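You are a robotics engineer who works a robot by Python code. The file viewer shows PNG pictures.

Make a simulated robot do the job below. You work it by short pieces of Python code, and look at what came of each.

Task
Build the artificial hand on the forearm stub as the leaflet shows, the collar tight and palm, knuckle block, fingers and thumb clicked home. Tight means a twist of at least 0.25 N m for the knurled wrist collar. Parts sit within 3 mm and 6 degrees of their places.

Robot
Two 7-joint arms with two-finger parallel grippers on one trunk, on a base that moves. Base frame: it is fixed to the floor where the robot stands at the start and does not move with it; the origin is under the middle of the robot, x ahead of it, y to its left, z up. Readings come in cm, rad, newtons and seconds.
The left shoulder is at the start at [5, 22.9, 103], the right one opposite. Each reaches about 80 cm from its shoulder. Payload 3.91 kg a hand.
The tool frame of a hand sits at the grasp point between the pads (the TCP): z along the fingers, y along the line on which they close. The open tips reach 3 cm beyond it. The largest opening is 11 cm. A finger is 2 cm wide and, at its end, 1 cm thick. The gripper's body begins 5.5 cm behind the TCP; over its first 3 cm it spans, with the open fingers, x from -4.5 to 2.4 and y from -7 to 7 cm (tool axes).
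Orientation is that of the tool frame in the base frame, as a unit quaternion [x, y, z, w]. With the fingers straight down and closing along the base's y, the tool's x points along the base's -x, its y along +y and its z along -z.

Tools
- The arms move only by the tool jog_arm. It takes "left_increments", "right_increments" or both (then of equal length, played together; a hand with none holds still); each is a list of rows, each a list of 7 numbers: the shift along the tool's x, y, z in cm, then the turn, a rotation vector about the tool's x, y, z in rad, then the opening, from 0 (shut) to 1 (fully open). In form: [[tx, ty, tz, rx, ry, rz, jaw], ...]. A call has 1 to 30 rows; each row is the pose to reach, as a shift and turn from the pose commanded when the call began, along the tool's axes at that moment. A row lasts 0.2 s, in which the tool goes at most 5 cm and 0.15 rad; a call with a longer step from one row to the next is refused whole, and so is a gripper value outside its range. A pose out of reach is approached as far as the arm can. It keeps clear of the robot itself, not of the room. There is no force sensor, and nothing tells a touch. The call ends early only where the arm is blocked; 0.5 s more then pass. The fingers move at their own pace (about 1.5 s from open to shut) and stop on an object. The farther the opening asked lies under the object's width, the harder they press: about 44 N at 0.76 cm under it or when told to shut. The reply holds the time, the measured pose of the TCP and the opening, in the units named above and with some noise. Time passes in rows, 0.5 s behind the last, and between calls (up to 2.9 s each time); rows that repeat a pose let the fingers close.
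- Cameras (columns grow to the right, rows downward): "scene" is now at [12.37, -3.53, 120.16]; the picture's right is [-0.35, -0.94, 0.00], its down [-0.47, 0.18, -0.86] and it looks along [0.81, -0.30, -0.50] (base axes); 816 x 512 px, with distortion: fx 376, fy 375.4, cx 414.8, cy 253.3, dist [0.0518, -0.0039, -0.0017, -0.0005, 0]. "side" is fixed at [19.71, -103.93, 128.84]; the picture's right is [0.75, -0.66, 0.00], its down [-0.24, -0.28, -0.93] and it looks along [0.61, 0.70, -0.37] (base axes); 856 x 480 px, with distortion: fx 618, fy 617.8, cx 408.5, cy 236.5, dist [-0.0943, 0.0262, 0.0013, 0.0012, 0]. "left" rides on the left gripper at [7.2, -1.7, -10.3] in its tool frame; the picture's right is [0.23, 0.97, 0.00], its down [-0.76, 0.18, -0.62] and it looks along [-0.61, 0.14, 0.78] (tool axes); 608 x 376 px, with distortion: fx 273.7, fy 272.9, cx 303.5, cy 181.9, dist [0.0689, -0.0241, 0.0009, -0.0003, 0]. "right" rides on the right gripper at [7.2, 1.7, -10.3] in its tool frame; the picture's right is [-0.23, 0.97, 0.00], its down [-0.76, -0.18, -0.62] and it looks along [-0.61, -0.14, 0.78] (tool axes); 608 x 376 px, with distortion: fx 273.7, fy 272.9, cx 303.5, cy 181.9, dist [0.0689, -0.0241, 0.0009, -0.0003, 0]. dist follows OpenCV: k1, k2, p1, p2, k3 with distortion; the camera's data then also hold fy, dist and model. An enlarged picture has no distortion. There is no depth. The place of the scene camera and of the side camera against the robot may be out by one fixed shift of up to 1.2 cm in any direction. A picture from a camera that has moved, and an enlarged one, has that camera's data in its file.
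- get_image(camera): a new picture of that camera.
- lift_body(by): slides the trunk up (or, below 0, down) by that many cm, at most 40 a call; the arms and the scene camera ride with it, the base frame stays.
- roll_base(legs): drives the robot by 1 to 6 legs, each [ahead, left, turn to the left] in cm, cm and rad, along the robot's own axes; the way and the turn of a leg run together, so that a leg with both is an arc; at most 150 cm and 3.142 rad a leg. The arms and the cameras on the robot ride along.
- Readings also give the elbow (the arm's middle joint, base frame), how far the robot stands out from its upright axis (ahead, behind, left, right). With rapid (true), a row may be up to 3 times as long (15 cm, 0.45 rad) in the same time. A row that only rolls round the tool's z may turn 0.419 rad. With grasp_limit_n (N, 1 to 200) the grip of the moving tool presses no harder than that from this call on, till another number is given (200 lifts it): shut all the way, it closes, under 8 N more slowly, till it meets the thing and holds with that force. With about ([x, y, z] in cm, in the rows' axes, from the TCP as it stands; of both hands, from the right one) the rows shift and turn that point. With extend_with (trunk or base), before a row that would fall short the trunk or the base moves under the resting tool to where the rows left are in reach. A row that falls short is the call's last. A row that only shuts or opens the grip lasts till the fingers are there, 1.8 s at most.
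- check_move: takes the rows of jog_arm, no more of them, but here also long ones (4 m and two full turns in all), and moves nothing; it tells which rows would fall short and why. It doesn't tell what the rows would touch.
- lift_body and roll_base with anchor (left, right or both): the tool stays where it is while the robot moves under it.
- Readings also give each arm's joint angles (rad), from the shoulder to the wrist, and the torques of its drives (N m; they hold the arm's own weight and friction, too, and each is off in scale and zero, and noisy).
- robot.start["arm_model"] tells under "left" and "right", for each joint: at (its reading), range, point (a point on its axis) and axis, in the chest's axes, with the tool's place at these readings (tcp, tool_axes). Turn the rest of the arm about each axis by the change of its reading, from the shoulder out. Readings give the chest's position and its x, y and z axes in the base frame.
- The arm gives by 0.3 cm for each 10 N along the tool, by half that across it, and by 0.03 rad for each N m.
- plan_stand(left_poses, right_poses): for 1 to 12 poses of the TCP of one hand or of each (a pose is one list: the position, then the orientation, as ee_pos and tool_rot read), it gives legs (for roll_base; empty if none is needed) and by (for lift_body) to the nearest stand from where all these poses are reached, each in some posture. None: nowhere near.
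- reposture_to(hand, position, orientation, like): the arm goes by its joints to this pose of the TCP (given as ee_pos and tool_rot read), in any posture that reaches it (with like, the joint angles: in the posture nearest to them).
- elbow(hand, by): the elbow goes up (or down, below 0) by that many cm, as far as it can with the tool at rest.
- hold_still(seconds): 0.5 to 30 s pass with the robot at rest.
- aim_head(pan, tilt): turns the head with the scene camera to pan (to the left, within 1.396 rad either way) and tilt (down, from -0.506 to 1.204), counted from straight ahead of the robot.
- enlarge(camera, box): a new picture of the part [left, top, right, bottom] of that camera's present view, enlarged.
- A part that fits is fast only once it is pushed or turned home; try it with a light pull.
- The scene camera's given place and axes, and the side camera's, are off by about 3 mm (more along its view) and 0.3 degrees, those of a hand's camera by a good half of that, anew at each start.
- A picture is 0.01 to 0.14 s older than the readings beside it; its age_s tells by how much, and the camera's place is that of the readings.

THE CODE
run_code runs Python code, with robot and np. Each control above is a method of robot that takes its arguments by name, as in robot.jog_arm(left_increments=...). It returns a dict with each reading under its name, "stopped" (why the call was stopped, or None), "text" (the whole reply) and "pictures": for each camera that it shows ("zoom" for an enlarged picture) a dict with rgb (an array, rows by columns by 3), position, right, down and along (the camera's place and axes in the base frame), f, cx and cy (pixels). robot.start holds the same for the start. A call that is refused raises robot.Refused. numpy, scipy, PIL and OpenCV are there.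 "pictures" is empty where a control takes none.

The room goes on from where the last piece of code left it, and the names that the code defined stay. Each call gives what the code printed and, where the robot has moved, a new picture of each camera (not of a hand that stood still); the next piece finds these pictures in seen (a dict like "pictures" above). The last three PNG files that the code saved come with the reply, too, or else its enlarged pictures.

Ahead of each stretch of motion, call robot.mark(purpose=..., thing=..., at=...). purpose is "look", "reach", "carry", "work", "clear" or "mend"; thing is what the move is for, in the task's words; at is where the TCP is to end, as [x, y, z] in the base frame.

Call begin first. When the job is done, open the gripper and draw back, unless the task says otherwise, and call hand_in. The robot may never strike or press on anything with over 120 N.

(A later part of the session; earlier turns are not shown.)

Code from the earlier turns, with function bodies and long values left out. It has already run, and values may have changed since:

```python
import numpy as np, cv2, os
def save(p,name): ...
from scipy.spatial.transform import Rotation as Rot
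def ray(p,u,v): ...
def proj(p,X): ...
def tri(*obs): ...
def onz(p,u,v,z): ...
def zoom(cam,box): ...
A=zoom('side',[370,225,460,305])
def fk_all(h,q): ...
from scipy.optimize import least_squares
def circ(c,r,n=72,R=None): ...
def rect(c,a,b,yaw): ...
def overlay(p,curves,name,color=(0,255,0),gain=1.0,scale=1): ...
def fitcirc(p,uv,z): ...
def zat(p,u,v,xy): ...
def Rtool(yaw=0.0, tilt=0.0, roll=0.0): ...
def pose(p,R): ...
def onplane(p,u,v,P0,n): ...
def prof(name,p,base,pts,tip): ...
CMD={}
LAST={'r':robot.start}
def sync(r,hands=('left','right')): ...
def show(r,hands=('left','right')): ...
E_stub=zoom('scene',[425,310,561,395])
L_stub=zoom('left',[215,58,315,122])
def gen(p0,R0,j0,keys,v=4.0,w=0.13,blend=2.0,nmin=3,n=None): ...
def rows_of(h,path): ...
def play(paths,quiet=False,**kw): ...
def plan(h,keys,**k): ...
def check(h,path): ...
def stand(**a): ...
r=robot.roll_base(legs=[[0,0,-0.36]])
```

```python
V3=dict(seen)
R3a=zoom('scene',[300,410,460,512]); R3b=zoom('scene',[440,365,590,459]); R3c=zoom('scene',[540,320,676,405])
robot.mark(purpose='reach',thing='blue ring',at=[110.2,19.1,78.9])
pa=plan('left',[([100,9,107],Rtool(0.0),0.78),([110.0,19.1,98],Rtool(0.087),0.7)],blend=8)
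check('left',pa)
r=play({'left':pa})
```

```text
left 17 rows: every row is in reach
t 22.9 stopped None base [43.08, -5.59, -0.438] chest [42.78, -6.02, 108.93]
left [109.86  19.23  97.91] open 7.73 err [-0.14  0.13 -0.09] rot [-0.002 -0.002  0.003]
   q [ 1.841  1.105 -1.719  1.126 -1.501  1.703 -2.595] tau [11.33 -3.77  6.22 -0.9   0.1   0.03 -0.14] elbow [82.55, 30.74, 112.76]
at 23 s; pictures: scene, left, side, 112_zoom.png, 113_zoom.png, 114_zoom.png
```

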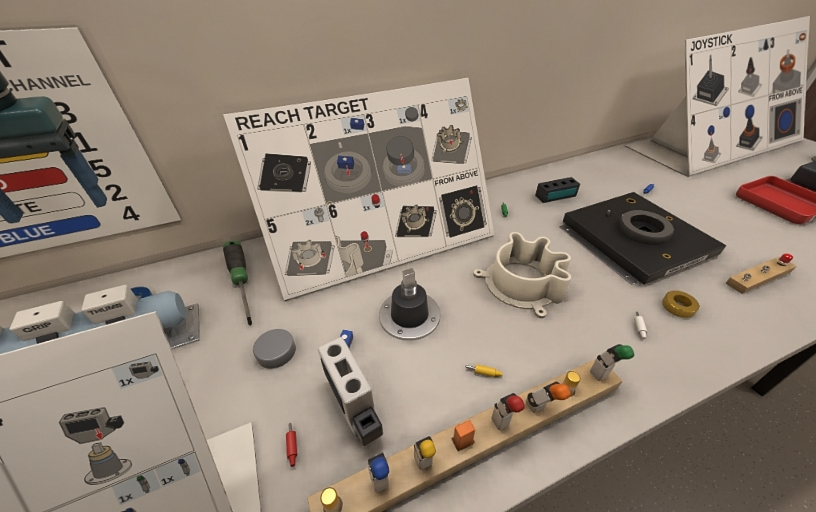

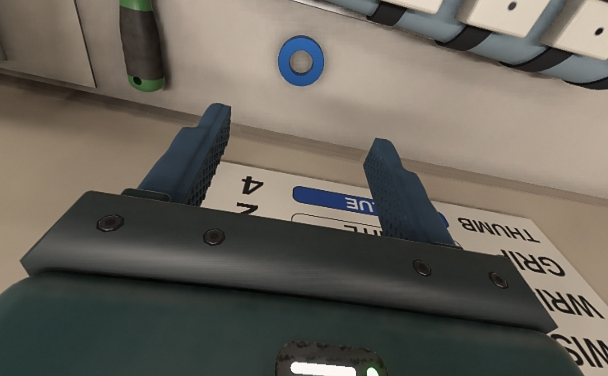

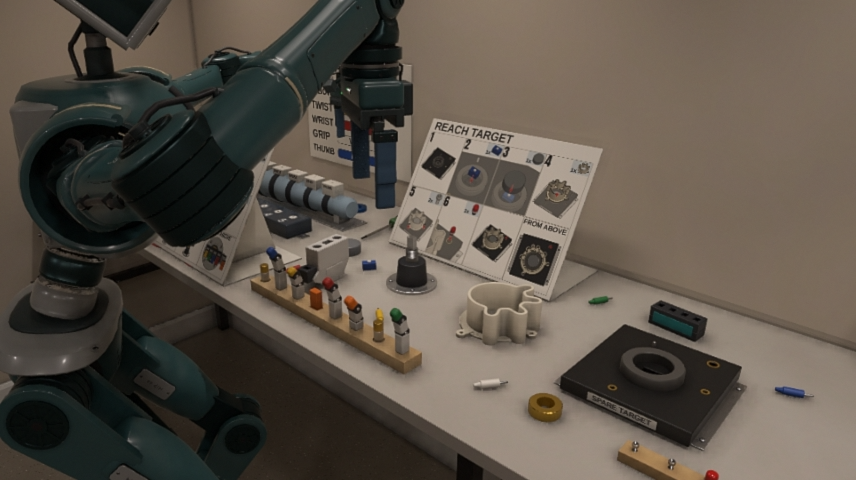

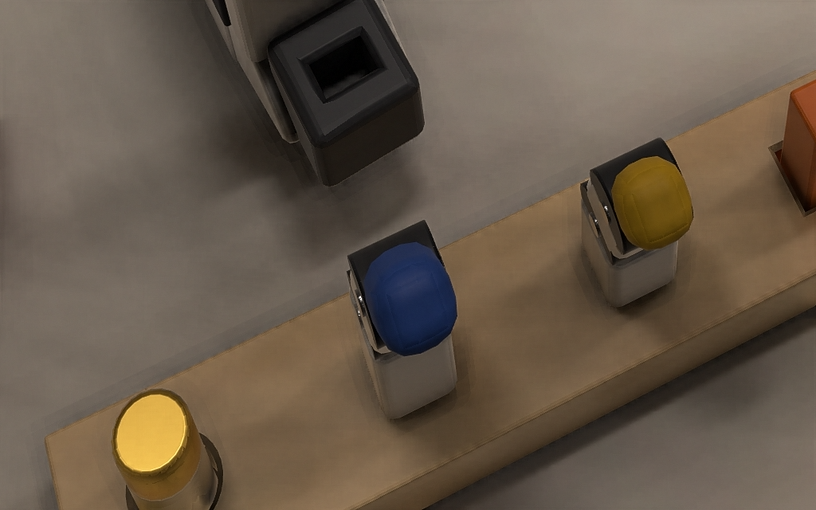

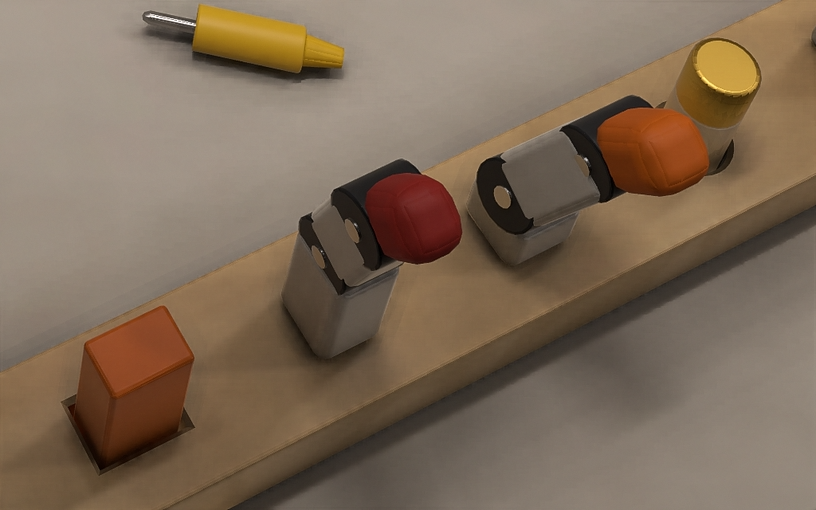

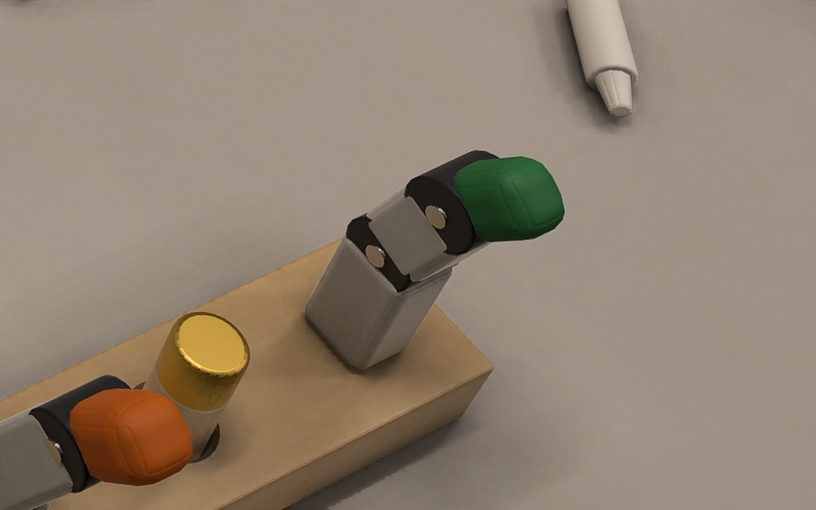

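```python
from scipy.ndimage import map_coordinates, gaussian_filter
def zoom_at(cam,X,half,base=None):
    p=base if base is not None else robot.get_image(camera=cam)['pictures'][cam]
    H,W=p['rgb'].shape[:2]; uv=proj(p,X)[0]
    hw=half; hh=half*H/W
    l=int(np.clip(uv[0]-hw,0,W-2*hw));t=int(np.clip(uv[1]-hh,0,H-2*hh))
    return zoom(cam,[l,t,l+int(2*hw),t+int(2*hh)])
def seg(a,b,n=12,m=0.12):
    t=np.linspace(m,1-m,n)[:,None]; return np.array(a)*(1-t)+np.array(b)*t
def arc(c,r,a0,a1,n=24,R=None):
    t=np.linspace(a0,a1,n); P=np.stack([r*np.cos(t),r*np.sin(t),0*t],1)
    if R is not None: P=P@R.T
    return np.array(c)+P
def edge_find(p,uv,rad,sig=1.0):
    key='_g%.1f'%sig
    if key not in p: p[key]=gaussian_filter(np.sqrt(p['rgb'].astype(float)+8),(sig,sig,0))
    im=p[key]
    t=np.gradient(uv,axis=0);t/=np.linalg.norm(t,axis=1)[:,None]+1e-9;n=np.stack([-t[:,1],t[:,0]],1)
    s=np.arange(-rad,rad+0.01,0.25)
    acc=0
    for k in (-2,0,2):
        Q=uv[:,None,:]+n[:,None,:]*s[None,:,None]+k*t[:,None,:]
        acc=acc+np.stack([map_coordinates(im[...,c],[Q[...,1],Q[...,0]],order=1,mode='nearest') for c in range(3)],-1)
    g=np.linalg.norm(np.gradient(acc,axis=1),axis=2)*np.exp(-0.5*(s/(rad*1.2))**2)
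    i=g.argmax(1); ok=(i>0)&(i<len(s)-1)&(uv[:,0]>2)&(uv[:,1]>2)&(uv[:,0]<im.shape[1]-3)&(uv[:,1]<im.shape[0]-3)&(g.max(1)>0.05)
    return uv+n*s[i][:,None],n,ok
def fit_edges(pics,model,x0,rads=(10,5,3),prior=None):
    x=np.array(x0,float)
    for rad in rads:
        M=model(x);T=[[edge_find(p,proj(p,c),rad) for c in cs] for p,cs in zip(pics,M)]
        def res(y):
            o=[]
            for p,cs,ts in zip(pics,model(y),T):
                for c,(q,n,ok) in zip(cs,ts): o.append((((proj(p,c)-q)*n).sum(1))[ok])
            if prior is not None: o.append((y-np.array(x0))/np.array(prior))
            return np.concatenate(o)
        f=least_squares(res,x,loss='soft_l1',f_scale=0.7);x=f.x
    return x,float(np.median(np.abs(f.fun)))
H1=zoom_at('left',[110.2,19.1,76.7],52,seen['left'])
x,e=fit_edges([H1],lambda x:[[circ([x[0],x[1],76.7],x[2],40)[2:17],circ([x[0],x[1],76.7],x[2],40)[24:41],circ([x[0],x[1],76.7],x[3],40)]],[110.3,19.15,2.5,1.3],rads=(16,8,4))
print(x,e)
overlay(H1,[circ([x[0],x[1],76.7],x[2]),circ([x[0],x[1],76.7],x[3])],'o1.png')
def cam_in_tool(p,h,r):
    R=Rot.from_quat(r[h+'_tool_rot']);return R.inv().apply(p['position']-np.array(r[h+'_ee_pos'])),R.inv().apply(p['along'])
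print(cam_in_tool(seen['left'],'left',LAST['r']))
robot.mark(purpose='reach',thing='blue ring',at=[110.2,19.1,78.9])
r=robot.elbow(hand='left',by=12);show(r,('left',));print(r['text'][:200])
```

```text
[110.841  19.28    2.453   1.153] 0.8727205259868038
(array([  7.288,  -1.671, -10.4  ]), array([-0.607,  0.143,  0.782]))
t 24.5 stopped None base [43.08, -5.59, -0.438] chest [42.86, -5.97, 109.03]
left [109.86  19.19  97.93] open 7.73 err [-0.14  0.09 -0.07] rot [-0.004 -0.002  0.003]
   q [ 2.274  0.967 -2.52   1.126 -1.082  1.445 -2.669] tau [11.37 -6.87  5.75 -2.75 -0.08  0.05 -0.12] elbow [81.39, 28.61, 119.87]
clock: 24.5
left_ee_pos: [109.86, 19.19, 97.93]
left_tool_rot: [-0.045, 0.999, -0.002, 0.001]
left_opening: 7.73
left_joint angles: [2.274, 0.967, -2.52, 1.126, -1.082, 1.445, -2.669]
left_joint torqu
at 24 s; pictures: scene, side, o1.png
```

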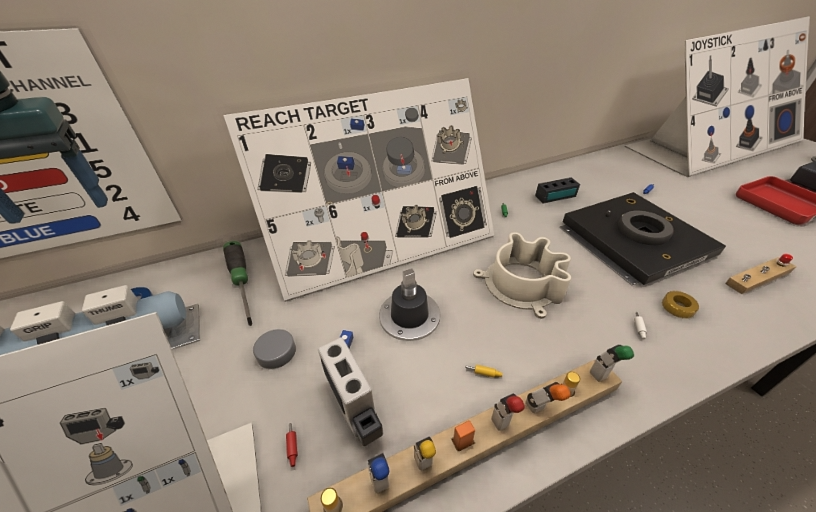

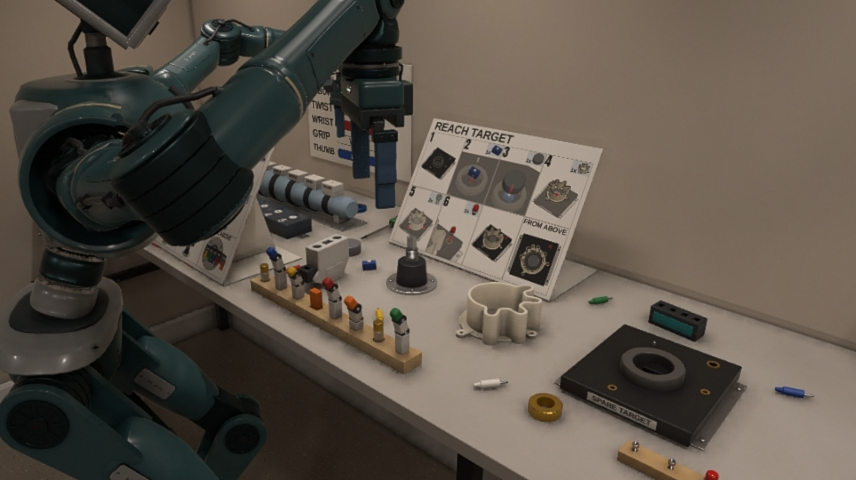

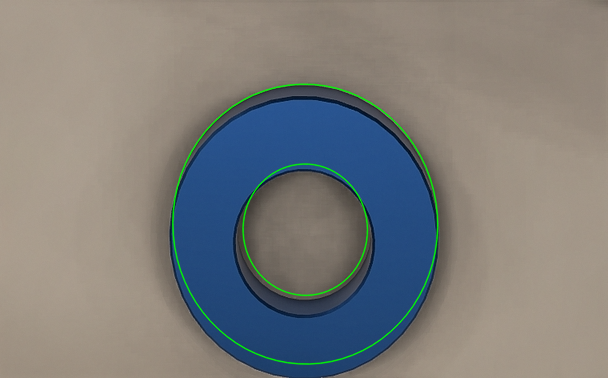

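```python
pa=plan('left',[([111.0,19.15,87],Rtool(0.087),0.68)],v=3)
check('left',pa)
r=play({'left':pa})
H2=zoom_at('left',[111.0,19.25,76.7],70)
def ringmodel(x,n):
    c=[x[0],x[1],x[2]]
    return [[arc(c,x[3],-1.3,1.3),arc(c,x[4],1.9,4.4)]]*n
for H in (H1,H2):
    x,e=fit_edges([H],lambda x:ringmodel([x[0],x[1],76.7,x[2],x[3]],1),[111.05,19.25,2.5,1.3],rads=(10,6,3));print(x,e)
x,e=fit_edges([H1,H2],lambda x:ringmodel(x,2),[111.05,19.25,76.7,2.5,1.3],rads=(10,6,3));print(x,e)
overlay(H2,[circ(x[:3],x[3]),circ(x[:3],x[4])],'o1.png')
```

```text
left 6 rows: every row is in reach
t 26.2 stopped None base [43.08, -5.59, -0.438] chest [42.92, -5.92, 108.72]
left [111.01  19.36  86.96] open 7.5 err [ 0.01  0.21 -0.04] rot [0.004 0.002 0.003]
   q [ 1.866  1.03  -2.201  1.073 -1.251  1.323 -2.656] tau [12.65 -3.03  5.21 -1.52 -0.07 -0.04 -0.15] elbow [83.43, 28.91, 112.74]
[111.102  19.328   2.485   1.299] 0.31848202823135296
[111.094  19.259   2.51    1.267] 0.22342283750688602
[111.066  19.272  76.795   2.485   1.275] 1.0016469959982226
at 26 s; pictures: scene, left, side, o1.png
```

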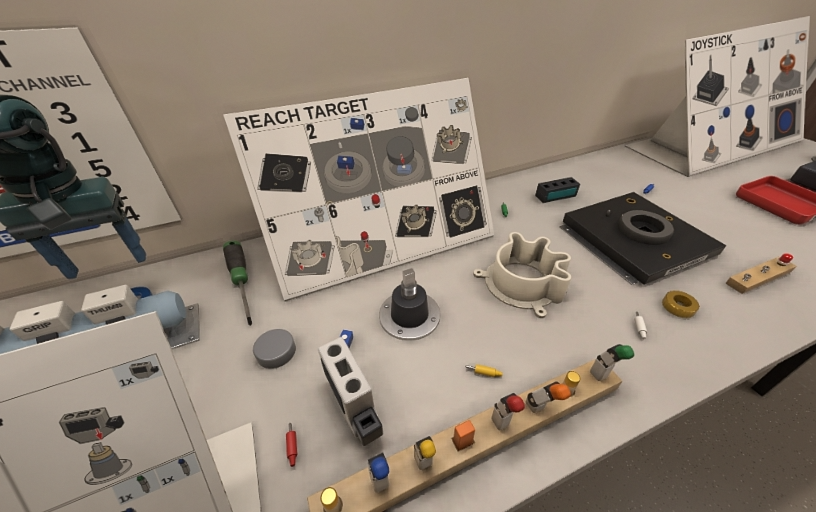

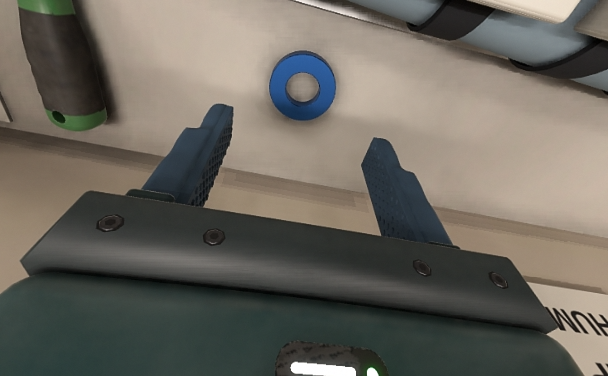

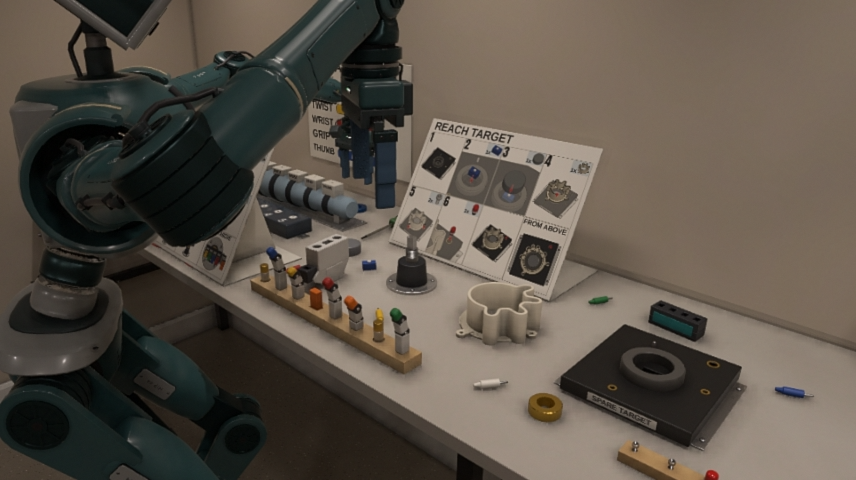

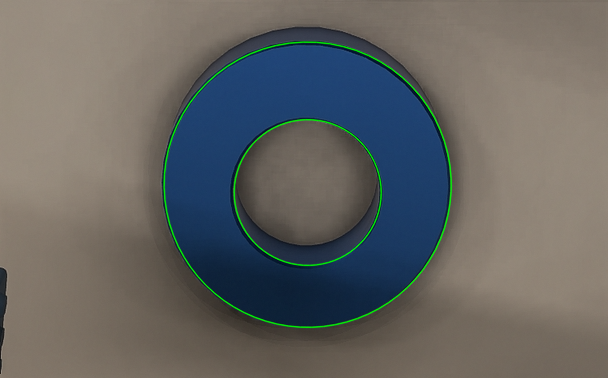

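```python
def toolcam(p,h):
    """same picture with the camera expressed in the tool frame (nominal mount, plus my correction)"""
    sg=-1 if h=='left' else 1
    al=np.array([-0.6066,-sg*0.1417,0.7823]);al/=np.linalg.norm(al)
    ri=np.array([-sg*0.2275,0.9738,0.0]);ri-=al*(ri@al);ri/=np.linalg.norm(ri)
    dn=np.cross(al,ri)
    q=dict(p);c=CAL.get(h,np.zeros(6));Rc=Rot.from_rotvec(c[3:])
    q.update(position=np.array([7.2,sg*1.7,-10.3])+c[:3],right=Rc.apply(ri),down=Rc.apply(dn),along=Rc.apply(al));return q
CAL={}
for h in ('left','right'):
    for V,rr in ((robot.start['pictures'],robot.start),):
        R=Rot.from_quat(rr[h+'_tool_rot']);p=V[h]
        print(h,R.inv().apply(p['position']-np.array(rr[h+'_ee_pos'])),R.inv().apply(p['right']),R.inv().apply(p['down']),R.inv().apply(p['along']))
print(cam_in_tool(seen['left'],'left',LAST['r']))
FL=zoom('left',[150,90,270,164]);FR=zoom('left',[330,125,450,199])
def fingermodel(op):
    cs=[]
    for s in (-1,1):
        y=s*op/2
        cs.append(np.array([[1,y,-3],[1,y,3],[-1,y,3],[-1,y,-3]]))
        cs.append(np.array([[1,y,3],[1,y+s,3],[1,y+s,1]]))
    return cs
overlay(toolcam(FL,'left'),fingermodel(7.49),'o1.png',gain=1.6)
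overlay(toolcam(FR,'left'),fingermodel(7.49),'o2.png',gain=1.6)
```

```text
left [  7.326  -1.785 -10.235] [ 0.229  0.973 -0.001] [-0.762  0.179 -0.622] [-0.605  0.143  0.783]
right [  7.36   1.7  -10.33] [-0.228  0.974 -0.001] [-0.762 -0.179 -0.623] [-0.607 -0.142  0.782]
(array([  7.28 ,  -1.752, -10.384]), array([-0.608,  0.141,  0.781]))
at 26 s; pictures: o1.png, o2.png
```

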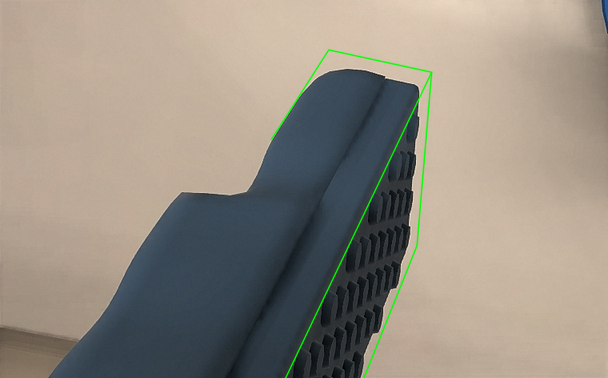

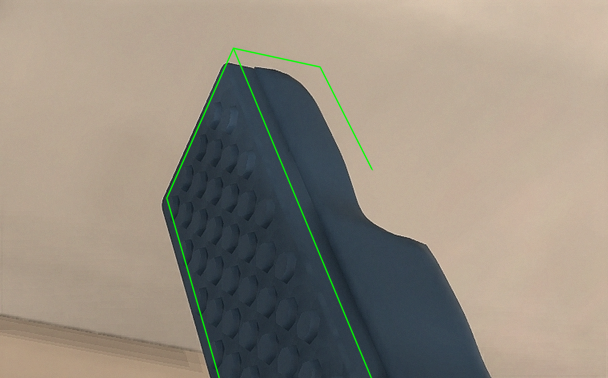

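```python
robot.mark(purpose='reach',thing='blue ring',at=[110.95,19.35,79.0])
r=robot.elbow(hand='left',by=7);show(r,('left',))
pa=plan('left',[([111.0,19.22,79.05],Rtool(0.087),0.62)],v=2.2)
check('left',pa)
if r['left_elbow'][2]>116:
    r=play({'left':pa+[(pa[-1][0],pa[-1][1],0.0)]})
```

```text
t 27.3 stopped None base [43.08, -5.59, -0.438] chest [42.71, -5.95, 109.14]
left [111.1   19.27  87.  ] open 7.5 err [0.1  0.12 0.  ] rot [0.002 0.002 0.003]
   q [ 1.981  0.967 -2.456  1.073 -1.087  1.234 -2.693] tau [11.82 -4.39  5.   -2.86 -0.08  0.02 -0.19] elbow [83.41, 27.41, 115.38]
left 6 rows: every row is in reach
at 27 s; pictures: scene, side
```

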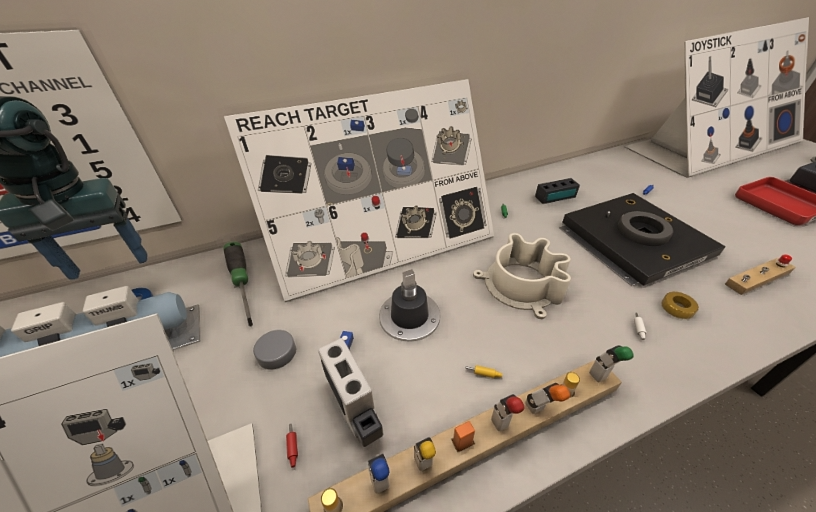

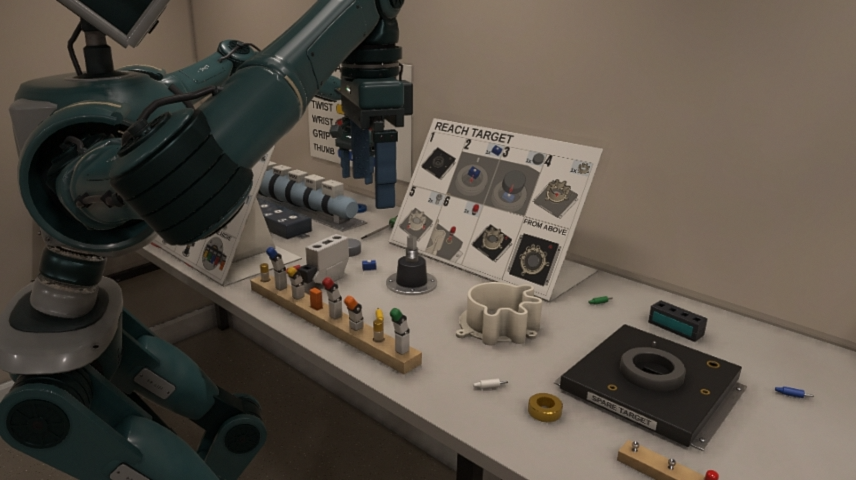

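```python
robot.mark(purpose='reach',thing='blue ring',at=[110.95,19.35,79.0])
pa=plan('left',[([110.95,19.22,79.05],Rtool(0.087),0.62)],v=2.2)
r=play({'left':pa+[(pa[-1][0],pa[-1][1],0.62),(pa[-1][0],pa[-1][1],0.0)]})
```

```text
t 29.8 stopped None base [43.08, -5.59, -0.438] chest [42.76, -5.92, 109.51]
left [110.99  19.29  79.19] open 4.86 err [0.04 0.07 0.14] rot [-0.     0.002  0.001]
   q [ 1.641  0.988 -2.159  1.    -1.23   1.155 -2.684] tau [12.73 -0.88  4.88 -1.88 -0.04 -0.03 -0.18] elbow [84.27, 27.4, 109.56]
at 30 s; pictures: scene, left, side
```

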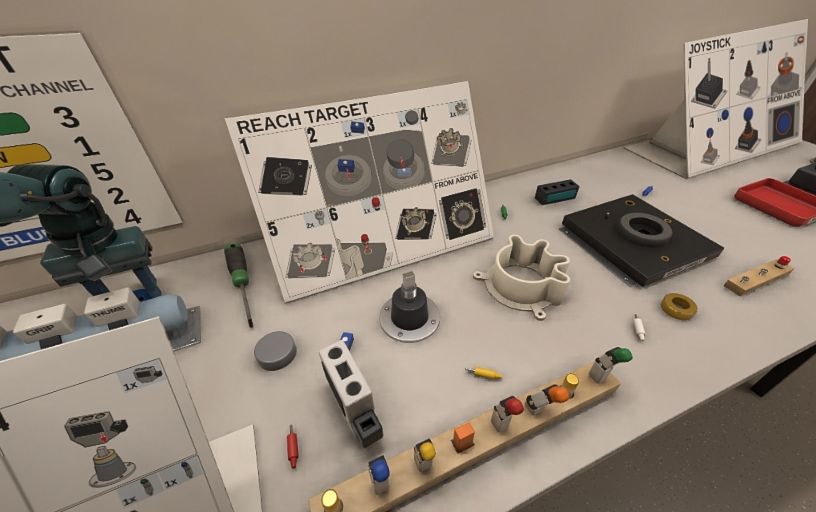

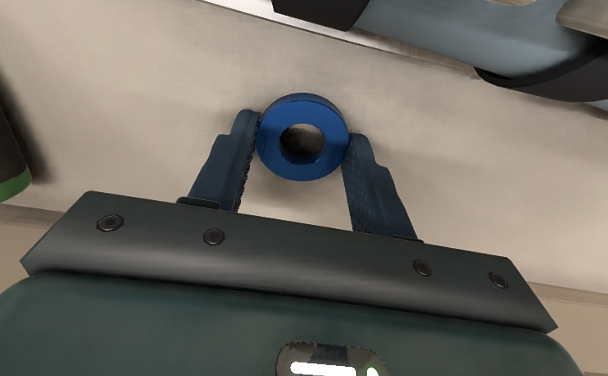

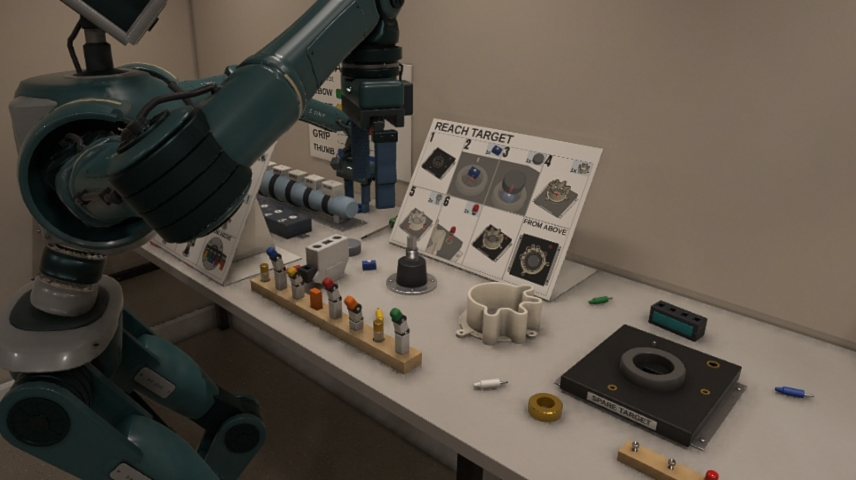

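```python
def platemodel(x,p):
    c=np.array([x[0],x[1],x[2]]);d=p['position']-c;a=np.arctan2(d[1],d[0])
    return [arc(c,x[3],a-1.7,a+1.7,30)]
Es=zoom_at('scene',[92.3,-22.85,80],68,seen['scene'])
for nm,p in (('sceneV1',E_stub),('scene now',Es),('left V1',L_stub),('side',A)):
    x,e=fit_edges([p],lambda x:[platemodel([x[0],x[1],76.15,x[2]],p)],[92.4 if nm!='side' else 92.0,-22.85,5.0],rads=(12,6,3));print(nm,x,e)
    if nm=='scene now': overlay(p,[circ([x[0],x[1],76.15],x[2])],'o1.png')
robot.mark(purpose='carry',thing='blue ring',at=[92.6,-22.8,83.8])
pa=plan('left',[([110.5,19,91],None,0),([98,-1,95],Rtool(0.15),0),([92.6,-22.8,93.5],Rtool(0.2),0),([92.6,-22.8,90.2],None,0)],blend=4)
check('left',pa)
r=play({'left':pa})
```

```text
sceneV1 [ 92.18  -22.882   4.934] 0.25442579435564333
scene now [ 92.048 -22.642   4.929] 0.24174936500954802
left V1 [ 92.533 -22.903   4.946] 0.24051883630915977
side [ 92.165 -22.512   4.972] 0.40491710852779705
left 18 rows: every row is in reach
t 33.8 stopped None base [43.08, -5.59, -0.438] chest [42.77, -5.93, 109.48]
left [ 92.42 -22.79  89.99] open 4.86 err [-0.18  0.01 -0.21] rot [-0.004  0.002  0.002]
   q [ 1.81   0.274 -1.951  1.358 -1.269  1.318 -1.499] tau [15.36  0.96  5.81 -1.86 -0.08 -0.17 -0.12] elbow [86.8, 6.12, 115.85]
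at 34 s; pictures: scene, left, side, o1.png
```

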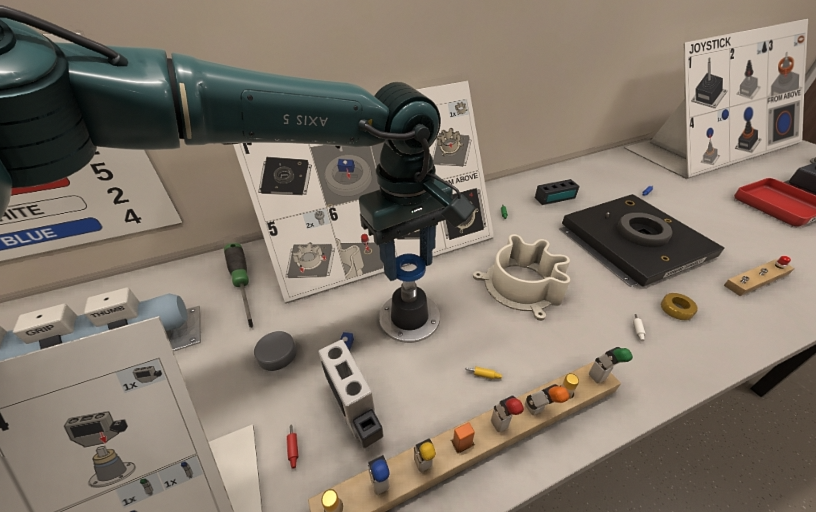

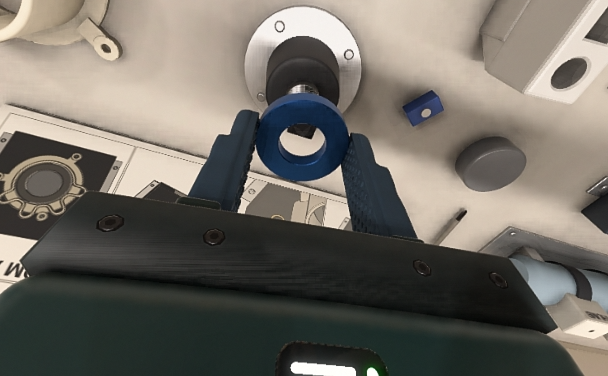

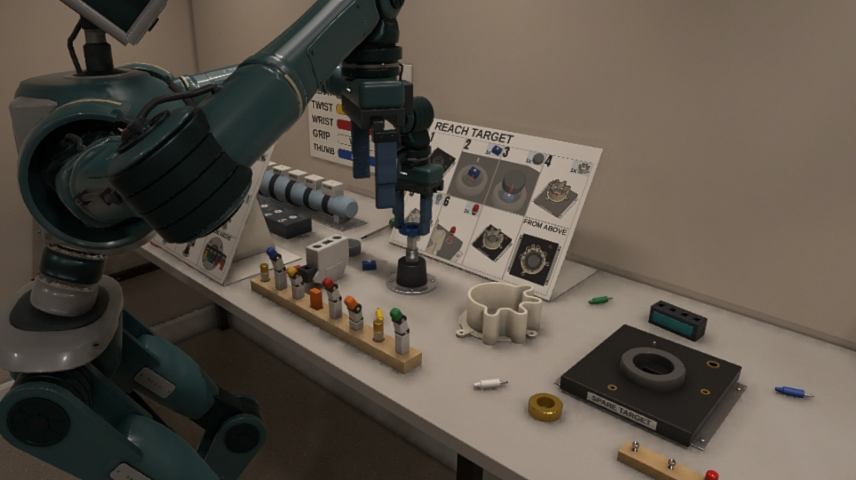

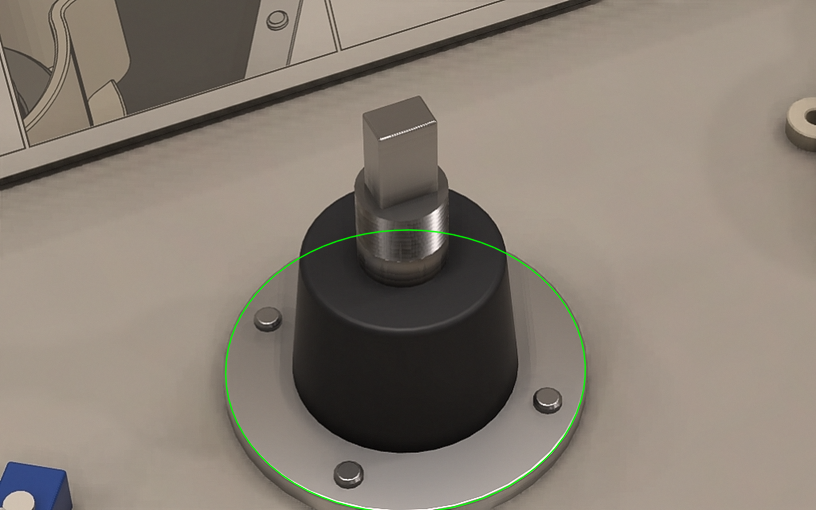

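```python
def sil(p,c,r,z0,z1,r1=None,n=10,sides=(-1,1)):
    d=p['position'][:2]-np.array(c[:2]);L=np.linalg.norm(d);a=np.arctan2(d[1],d[0]);out=[]
    r1=r if r1 is None else r1
    for s in sides:
        b=a+s*np.arccos(r/L);u=np.array([np.cos(b),np.sin(b)])
        out.append(seg([*(np.array(c[:2])+r*u),z0],[*(np.array(c[:2])+r1*u),z1],n,0))
    return out
def facing(p,c,r,half=1.2,back=False,n=24):
    d=p['position']-np.array(c);a=np.arctan2(d[1],d[0])+(np.pi if back else 0);return arc(c,r,a-half,a+half,n)
Zs=zoom_at('scene',[92.3,-22.8,85],50,seen['scene'])
Zd=zoom_at('side',[92.3,-22.8,85],55,seen['side'])
Zl=zoom('left',[190,40,420,182])
```

```text
at 34 s; pictures: 137_zoom.png, 138_zoom.png, 139_zoom.png
```

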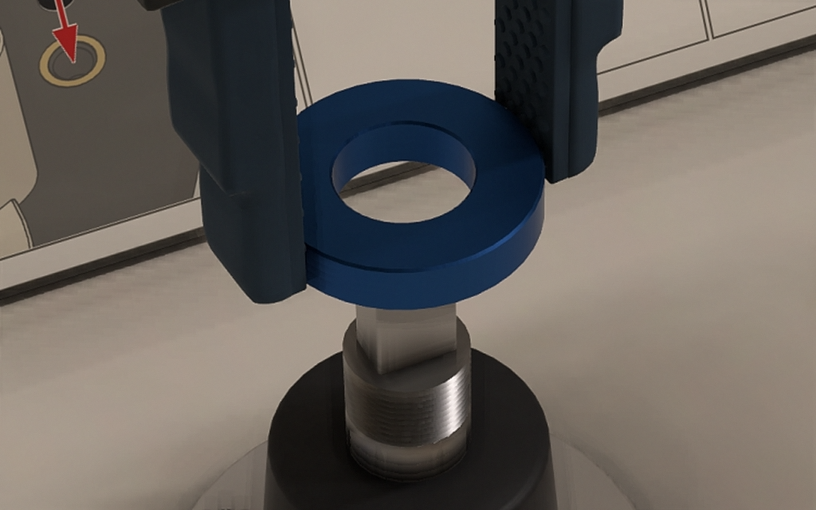

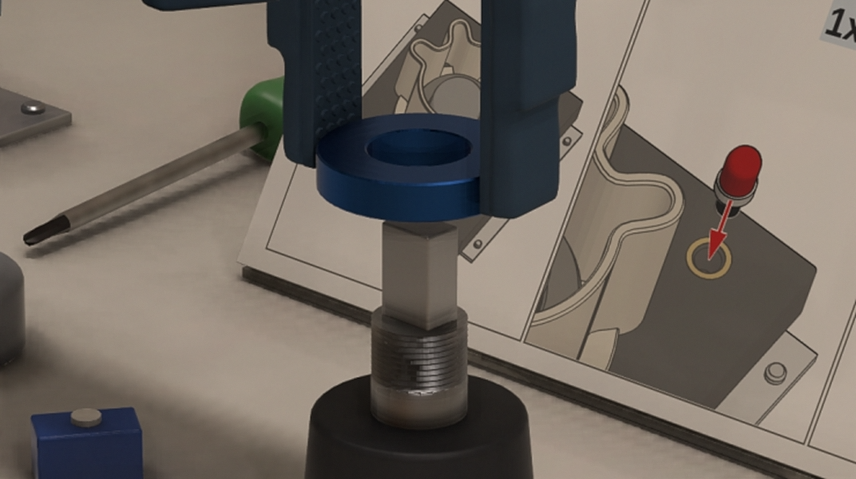

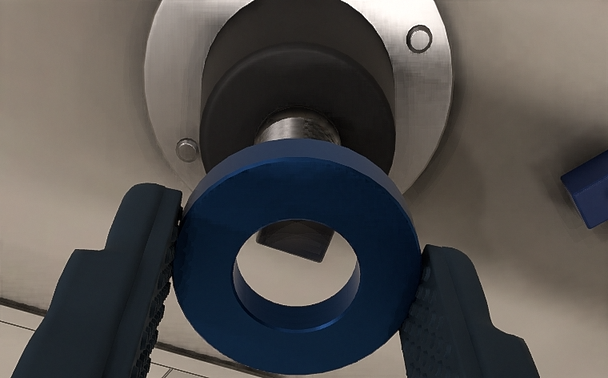

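```python
c,_=tri((Zs,407,410),(Zd,419.5,362));print(c)
print('ring top',zat(Zd,419.5,147,c),zat(Zs,404.5,171,c))
print('thread top',zat(Zd,419.5,320,c),'cone top',zat(Zd,419.5,412,c),zat(Zs,409,440,c))
dz=zat(Zd,419.5,147,c)[2]-1.0-zat(Zd,419.5,412,c)[2];print(dz)
p0=CMD['left'][0]
pa=plan('left',[(p0+[0,0,-dz+0.2],None,0)],v=0.9)
r=play({'left':pa})
Zd=zoom_at('side',[92.3,-22.8,82],55)
```

```text
[ 91.955 -22.558  81.696]
ring top [ 92.035 -22.63   87.507] [ 91.949 -22.578  87.651]
thread top [ 92.042 -22.636  82.96 ] cone top [ 92.046 -22.639  80.488] [ 91.946 -22.586  80.589]
6.018881827789215
t 35.9 stopped None base [43.08, -5.59, -0.438] chest [42.74, -5.92, 109.48]
left [ 92.51 -22.7   84.4 ] open 4.86 err [-0.09   0.1    0.019] rot [-0.002  0.004  0.002]
   q [ 1.709  0.255 -1.988  1.326 -1.333  1.236 -1.497] tau [15.27  0.43  5.89 -2.75 -0.44 -0.24 -0.19] elbow [87.45, 5.35, 112.79]
at 36 s; pictures: scene, left, side, 142_zoom.png
```

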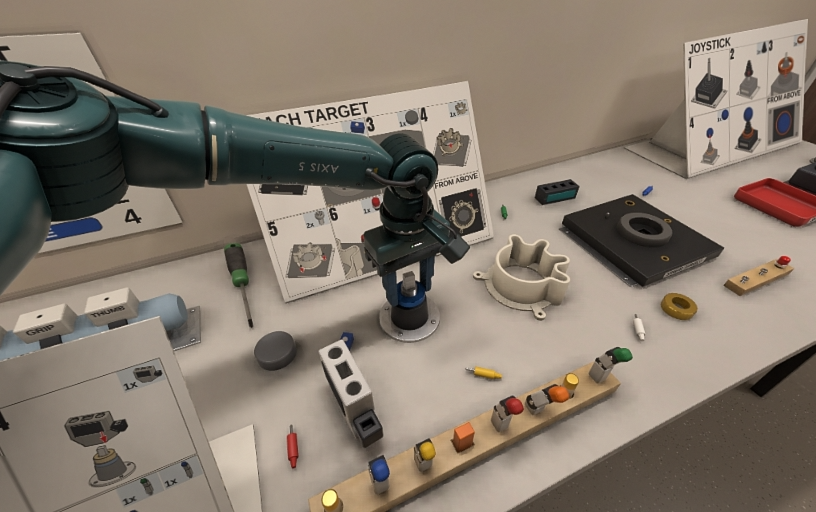

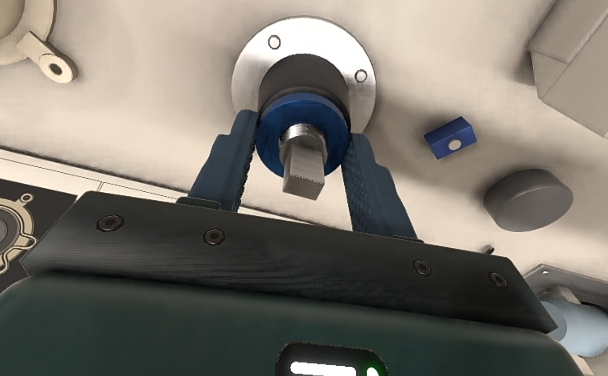

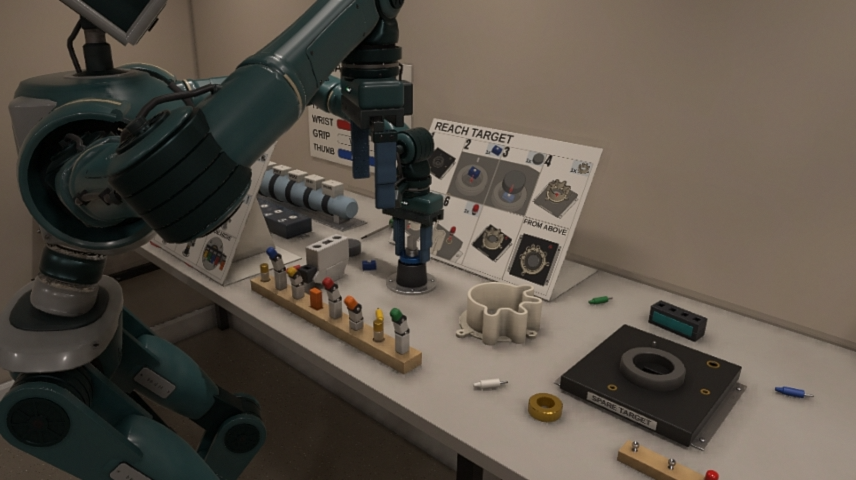

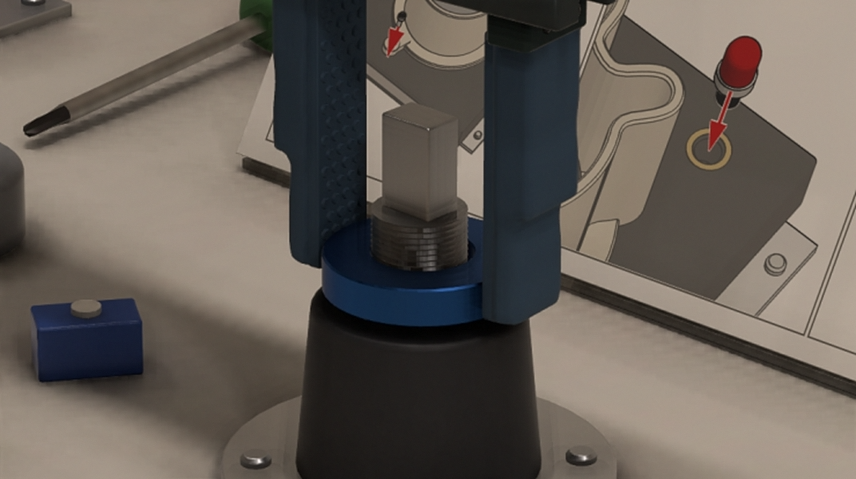

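```python
def leg_to(x,y,th,frm=None):
    r=LAST['r']
    if frm is None:
        b=r['robot x, y, heading'];c=r['chest position'];frm=((b[0]+c[0])/2,(b[1]+c[1])/2,b[2])
    t=th-frm[2];d=np.array([x-frm[0],y-frm[1]]);c,s=np.cos(frm[2]),np.sin(frm[2]);d=np.array([c*d[0]+s*d[1],-s*d[0]+c*d[1]])
    if abs(t)>1e-4:
        V=np.array([[np.sin(t),-(1-np.cos(t))],[1-np.cos(t),np.sin(t)]])/t;d=np.linalg.solve(V,d)
    return [float(d[0]),float(d[1]),float(t)]
robot.mark(purpose='carry',thing='blue ring',at=[92.5,-22.7,84.05])
p0=CMD['left'][0]+np.array([-0.06,0.05,-0.35]);R0=CMD['left'][1]
r=play({'left':[(p0,R0,0),(p0,R0,0)]},quiet=True)
robot.mark(purpose='clear',thing='blue ring',at=[83.5,10.4,112])
pa=[(p0,R0,0.62)]+gen(p0,R0,0.62,[(p0+[0,0,12],None,0.7),([91,-8,108],Rtool(-0.1),0.8),([83.5,10.4,112],Rtool(-0.44),0.8)],blend=5)
check('left',pa)
r=play({'left':pa})
Zd=zoom_at('side',[92.3,-22.8,82],55)
```

```text
left 16 rows: every row is in reach
t 40.7 stopped None base [43.08, -5.59, -0.438] chest [42.77, -5.92, 109.48]
left [ 83.28  10.4  112.06] open 8.72 err [-0.22  0.    0.06] rot [-0.004  0.001  0.004]
   q [ 2.431  1.288 -1.73   2.091 -0.998  2.012 -2.224] tau [ 5.84 -7.23  5.03 -3.01 -0.08  0.02 -0.22] elbow [76.07, 36.31, 117.1]
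at 41 s; pictures: scene, left, side, 148_zoom.png
```

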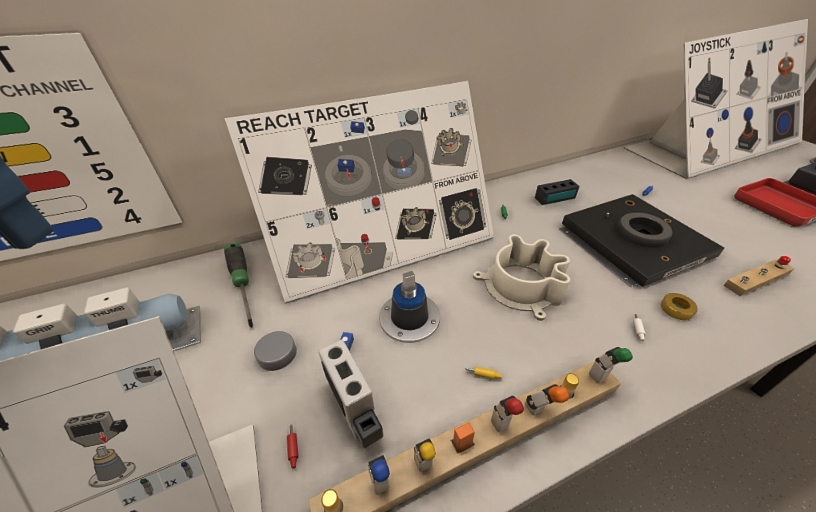

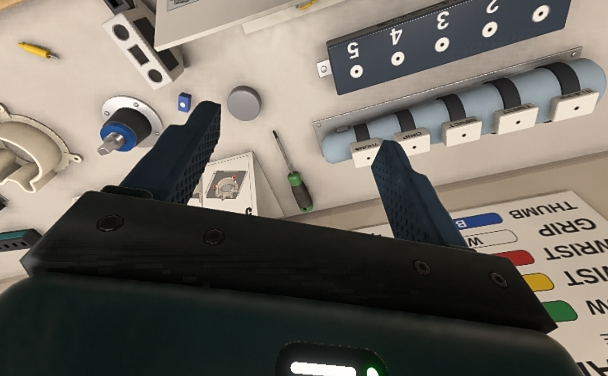

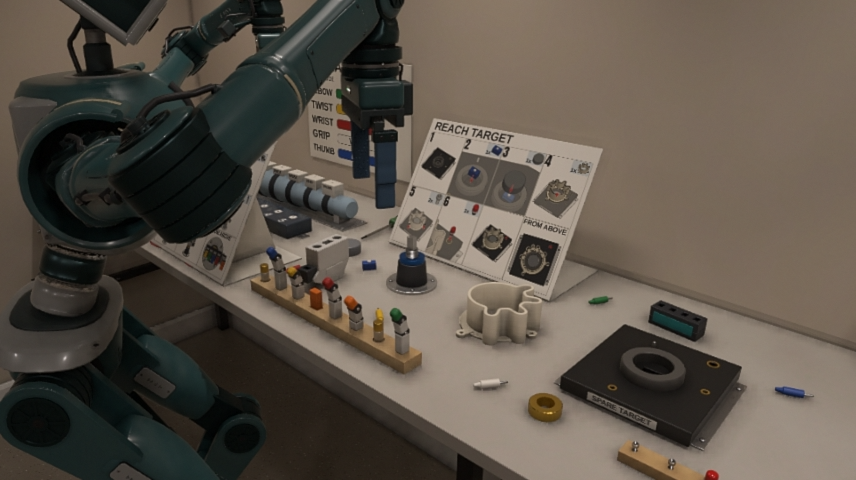

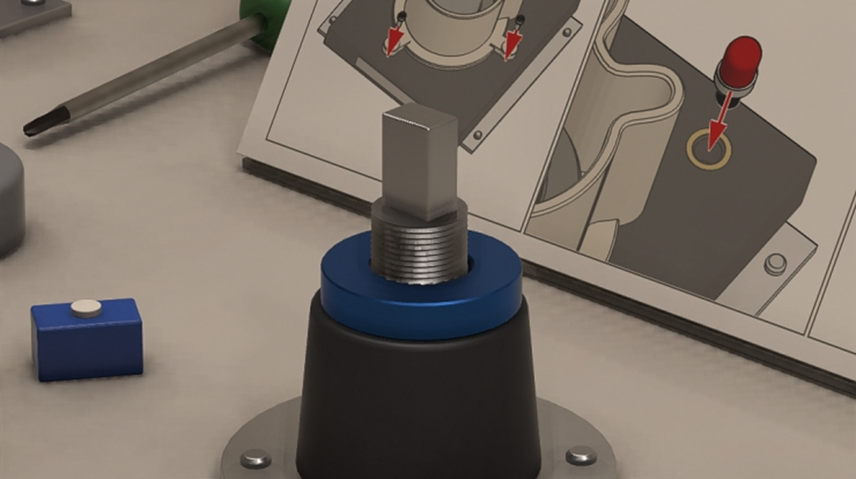

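```python
Ec=zoom_at('scene',[79.2,-64.6,77],45,seen['scene'])
Ek=zoom_at('scene',[113.8,-66,78],45,seen['scene'])
robot.mark(purpose='reach',thing='knurled wrist collar',at=[79.6,-64.6,79.25])
lg=leg_to(35,-13,0.1);print(lg)
r=robot.roll_base(legs=[lg]);print(r['stopped'])
r=robot.lift_body(by=8.5)
sync(r);show(r)
pa=plan('right',[([79.0,-62,98],Rtool(-0.5),0.7),([79.6,-64.6,87],Rtool(-0.6),0.62)],blend=5)
check('right',pa)
```

```text
[-6.6737065081480145, -8.57781876099006, 0.538]
None
t 44.4 stopped None base [34.69, -13.14, 0.084] chest [34.86, -12.96, 117.91]
left [ 61.64  21.57 120.42] open 8.72 err [0. 0. 0.] rot [0. 0. 0.]
   q [ 2.433  1.288 -1.735  2.091 -1.     2.011 -2.224] tau [ 6.81 -7.2   5.08 -2.96  0.1   0.01 -0.18] elbow [42.45, 39.99, 125.64]
right [ 73.57 -41.59 119.21] open 11.0 err [0. 0. 0.] rot [0. 0. 0.]
   q [ 2.108  1.178 -1.522  1.929 -1.161  1.998 -2.297] tau [ 8.64 -4.2   5.31 -2.61  0.07  0.03  0.06] elbow [56.12, -62.26, 125.2]
right 13 rows: every row is in reach
at 44 s; pictures: scene, right, left, side, 150_zoom.png, 151_zoom.png
```

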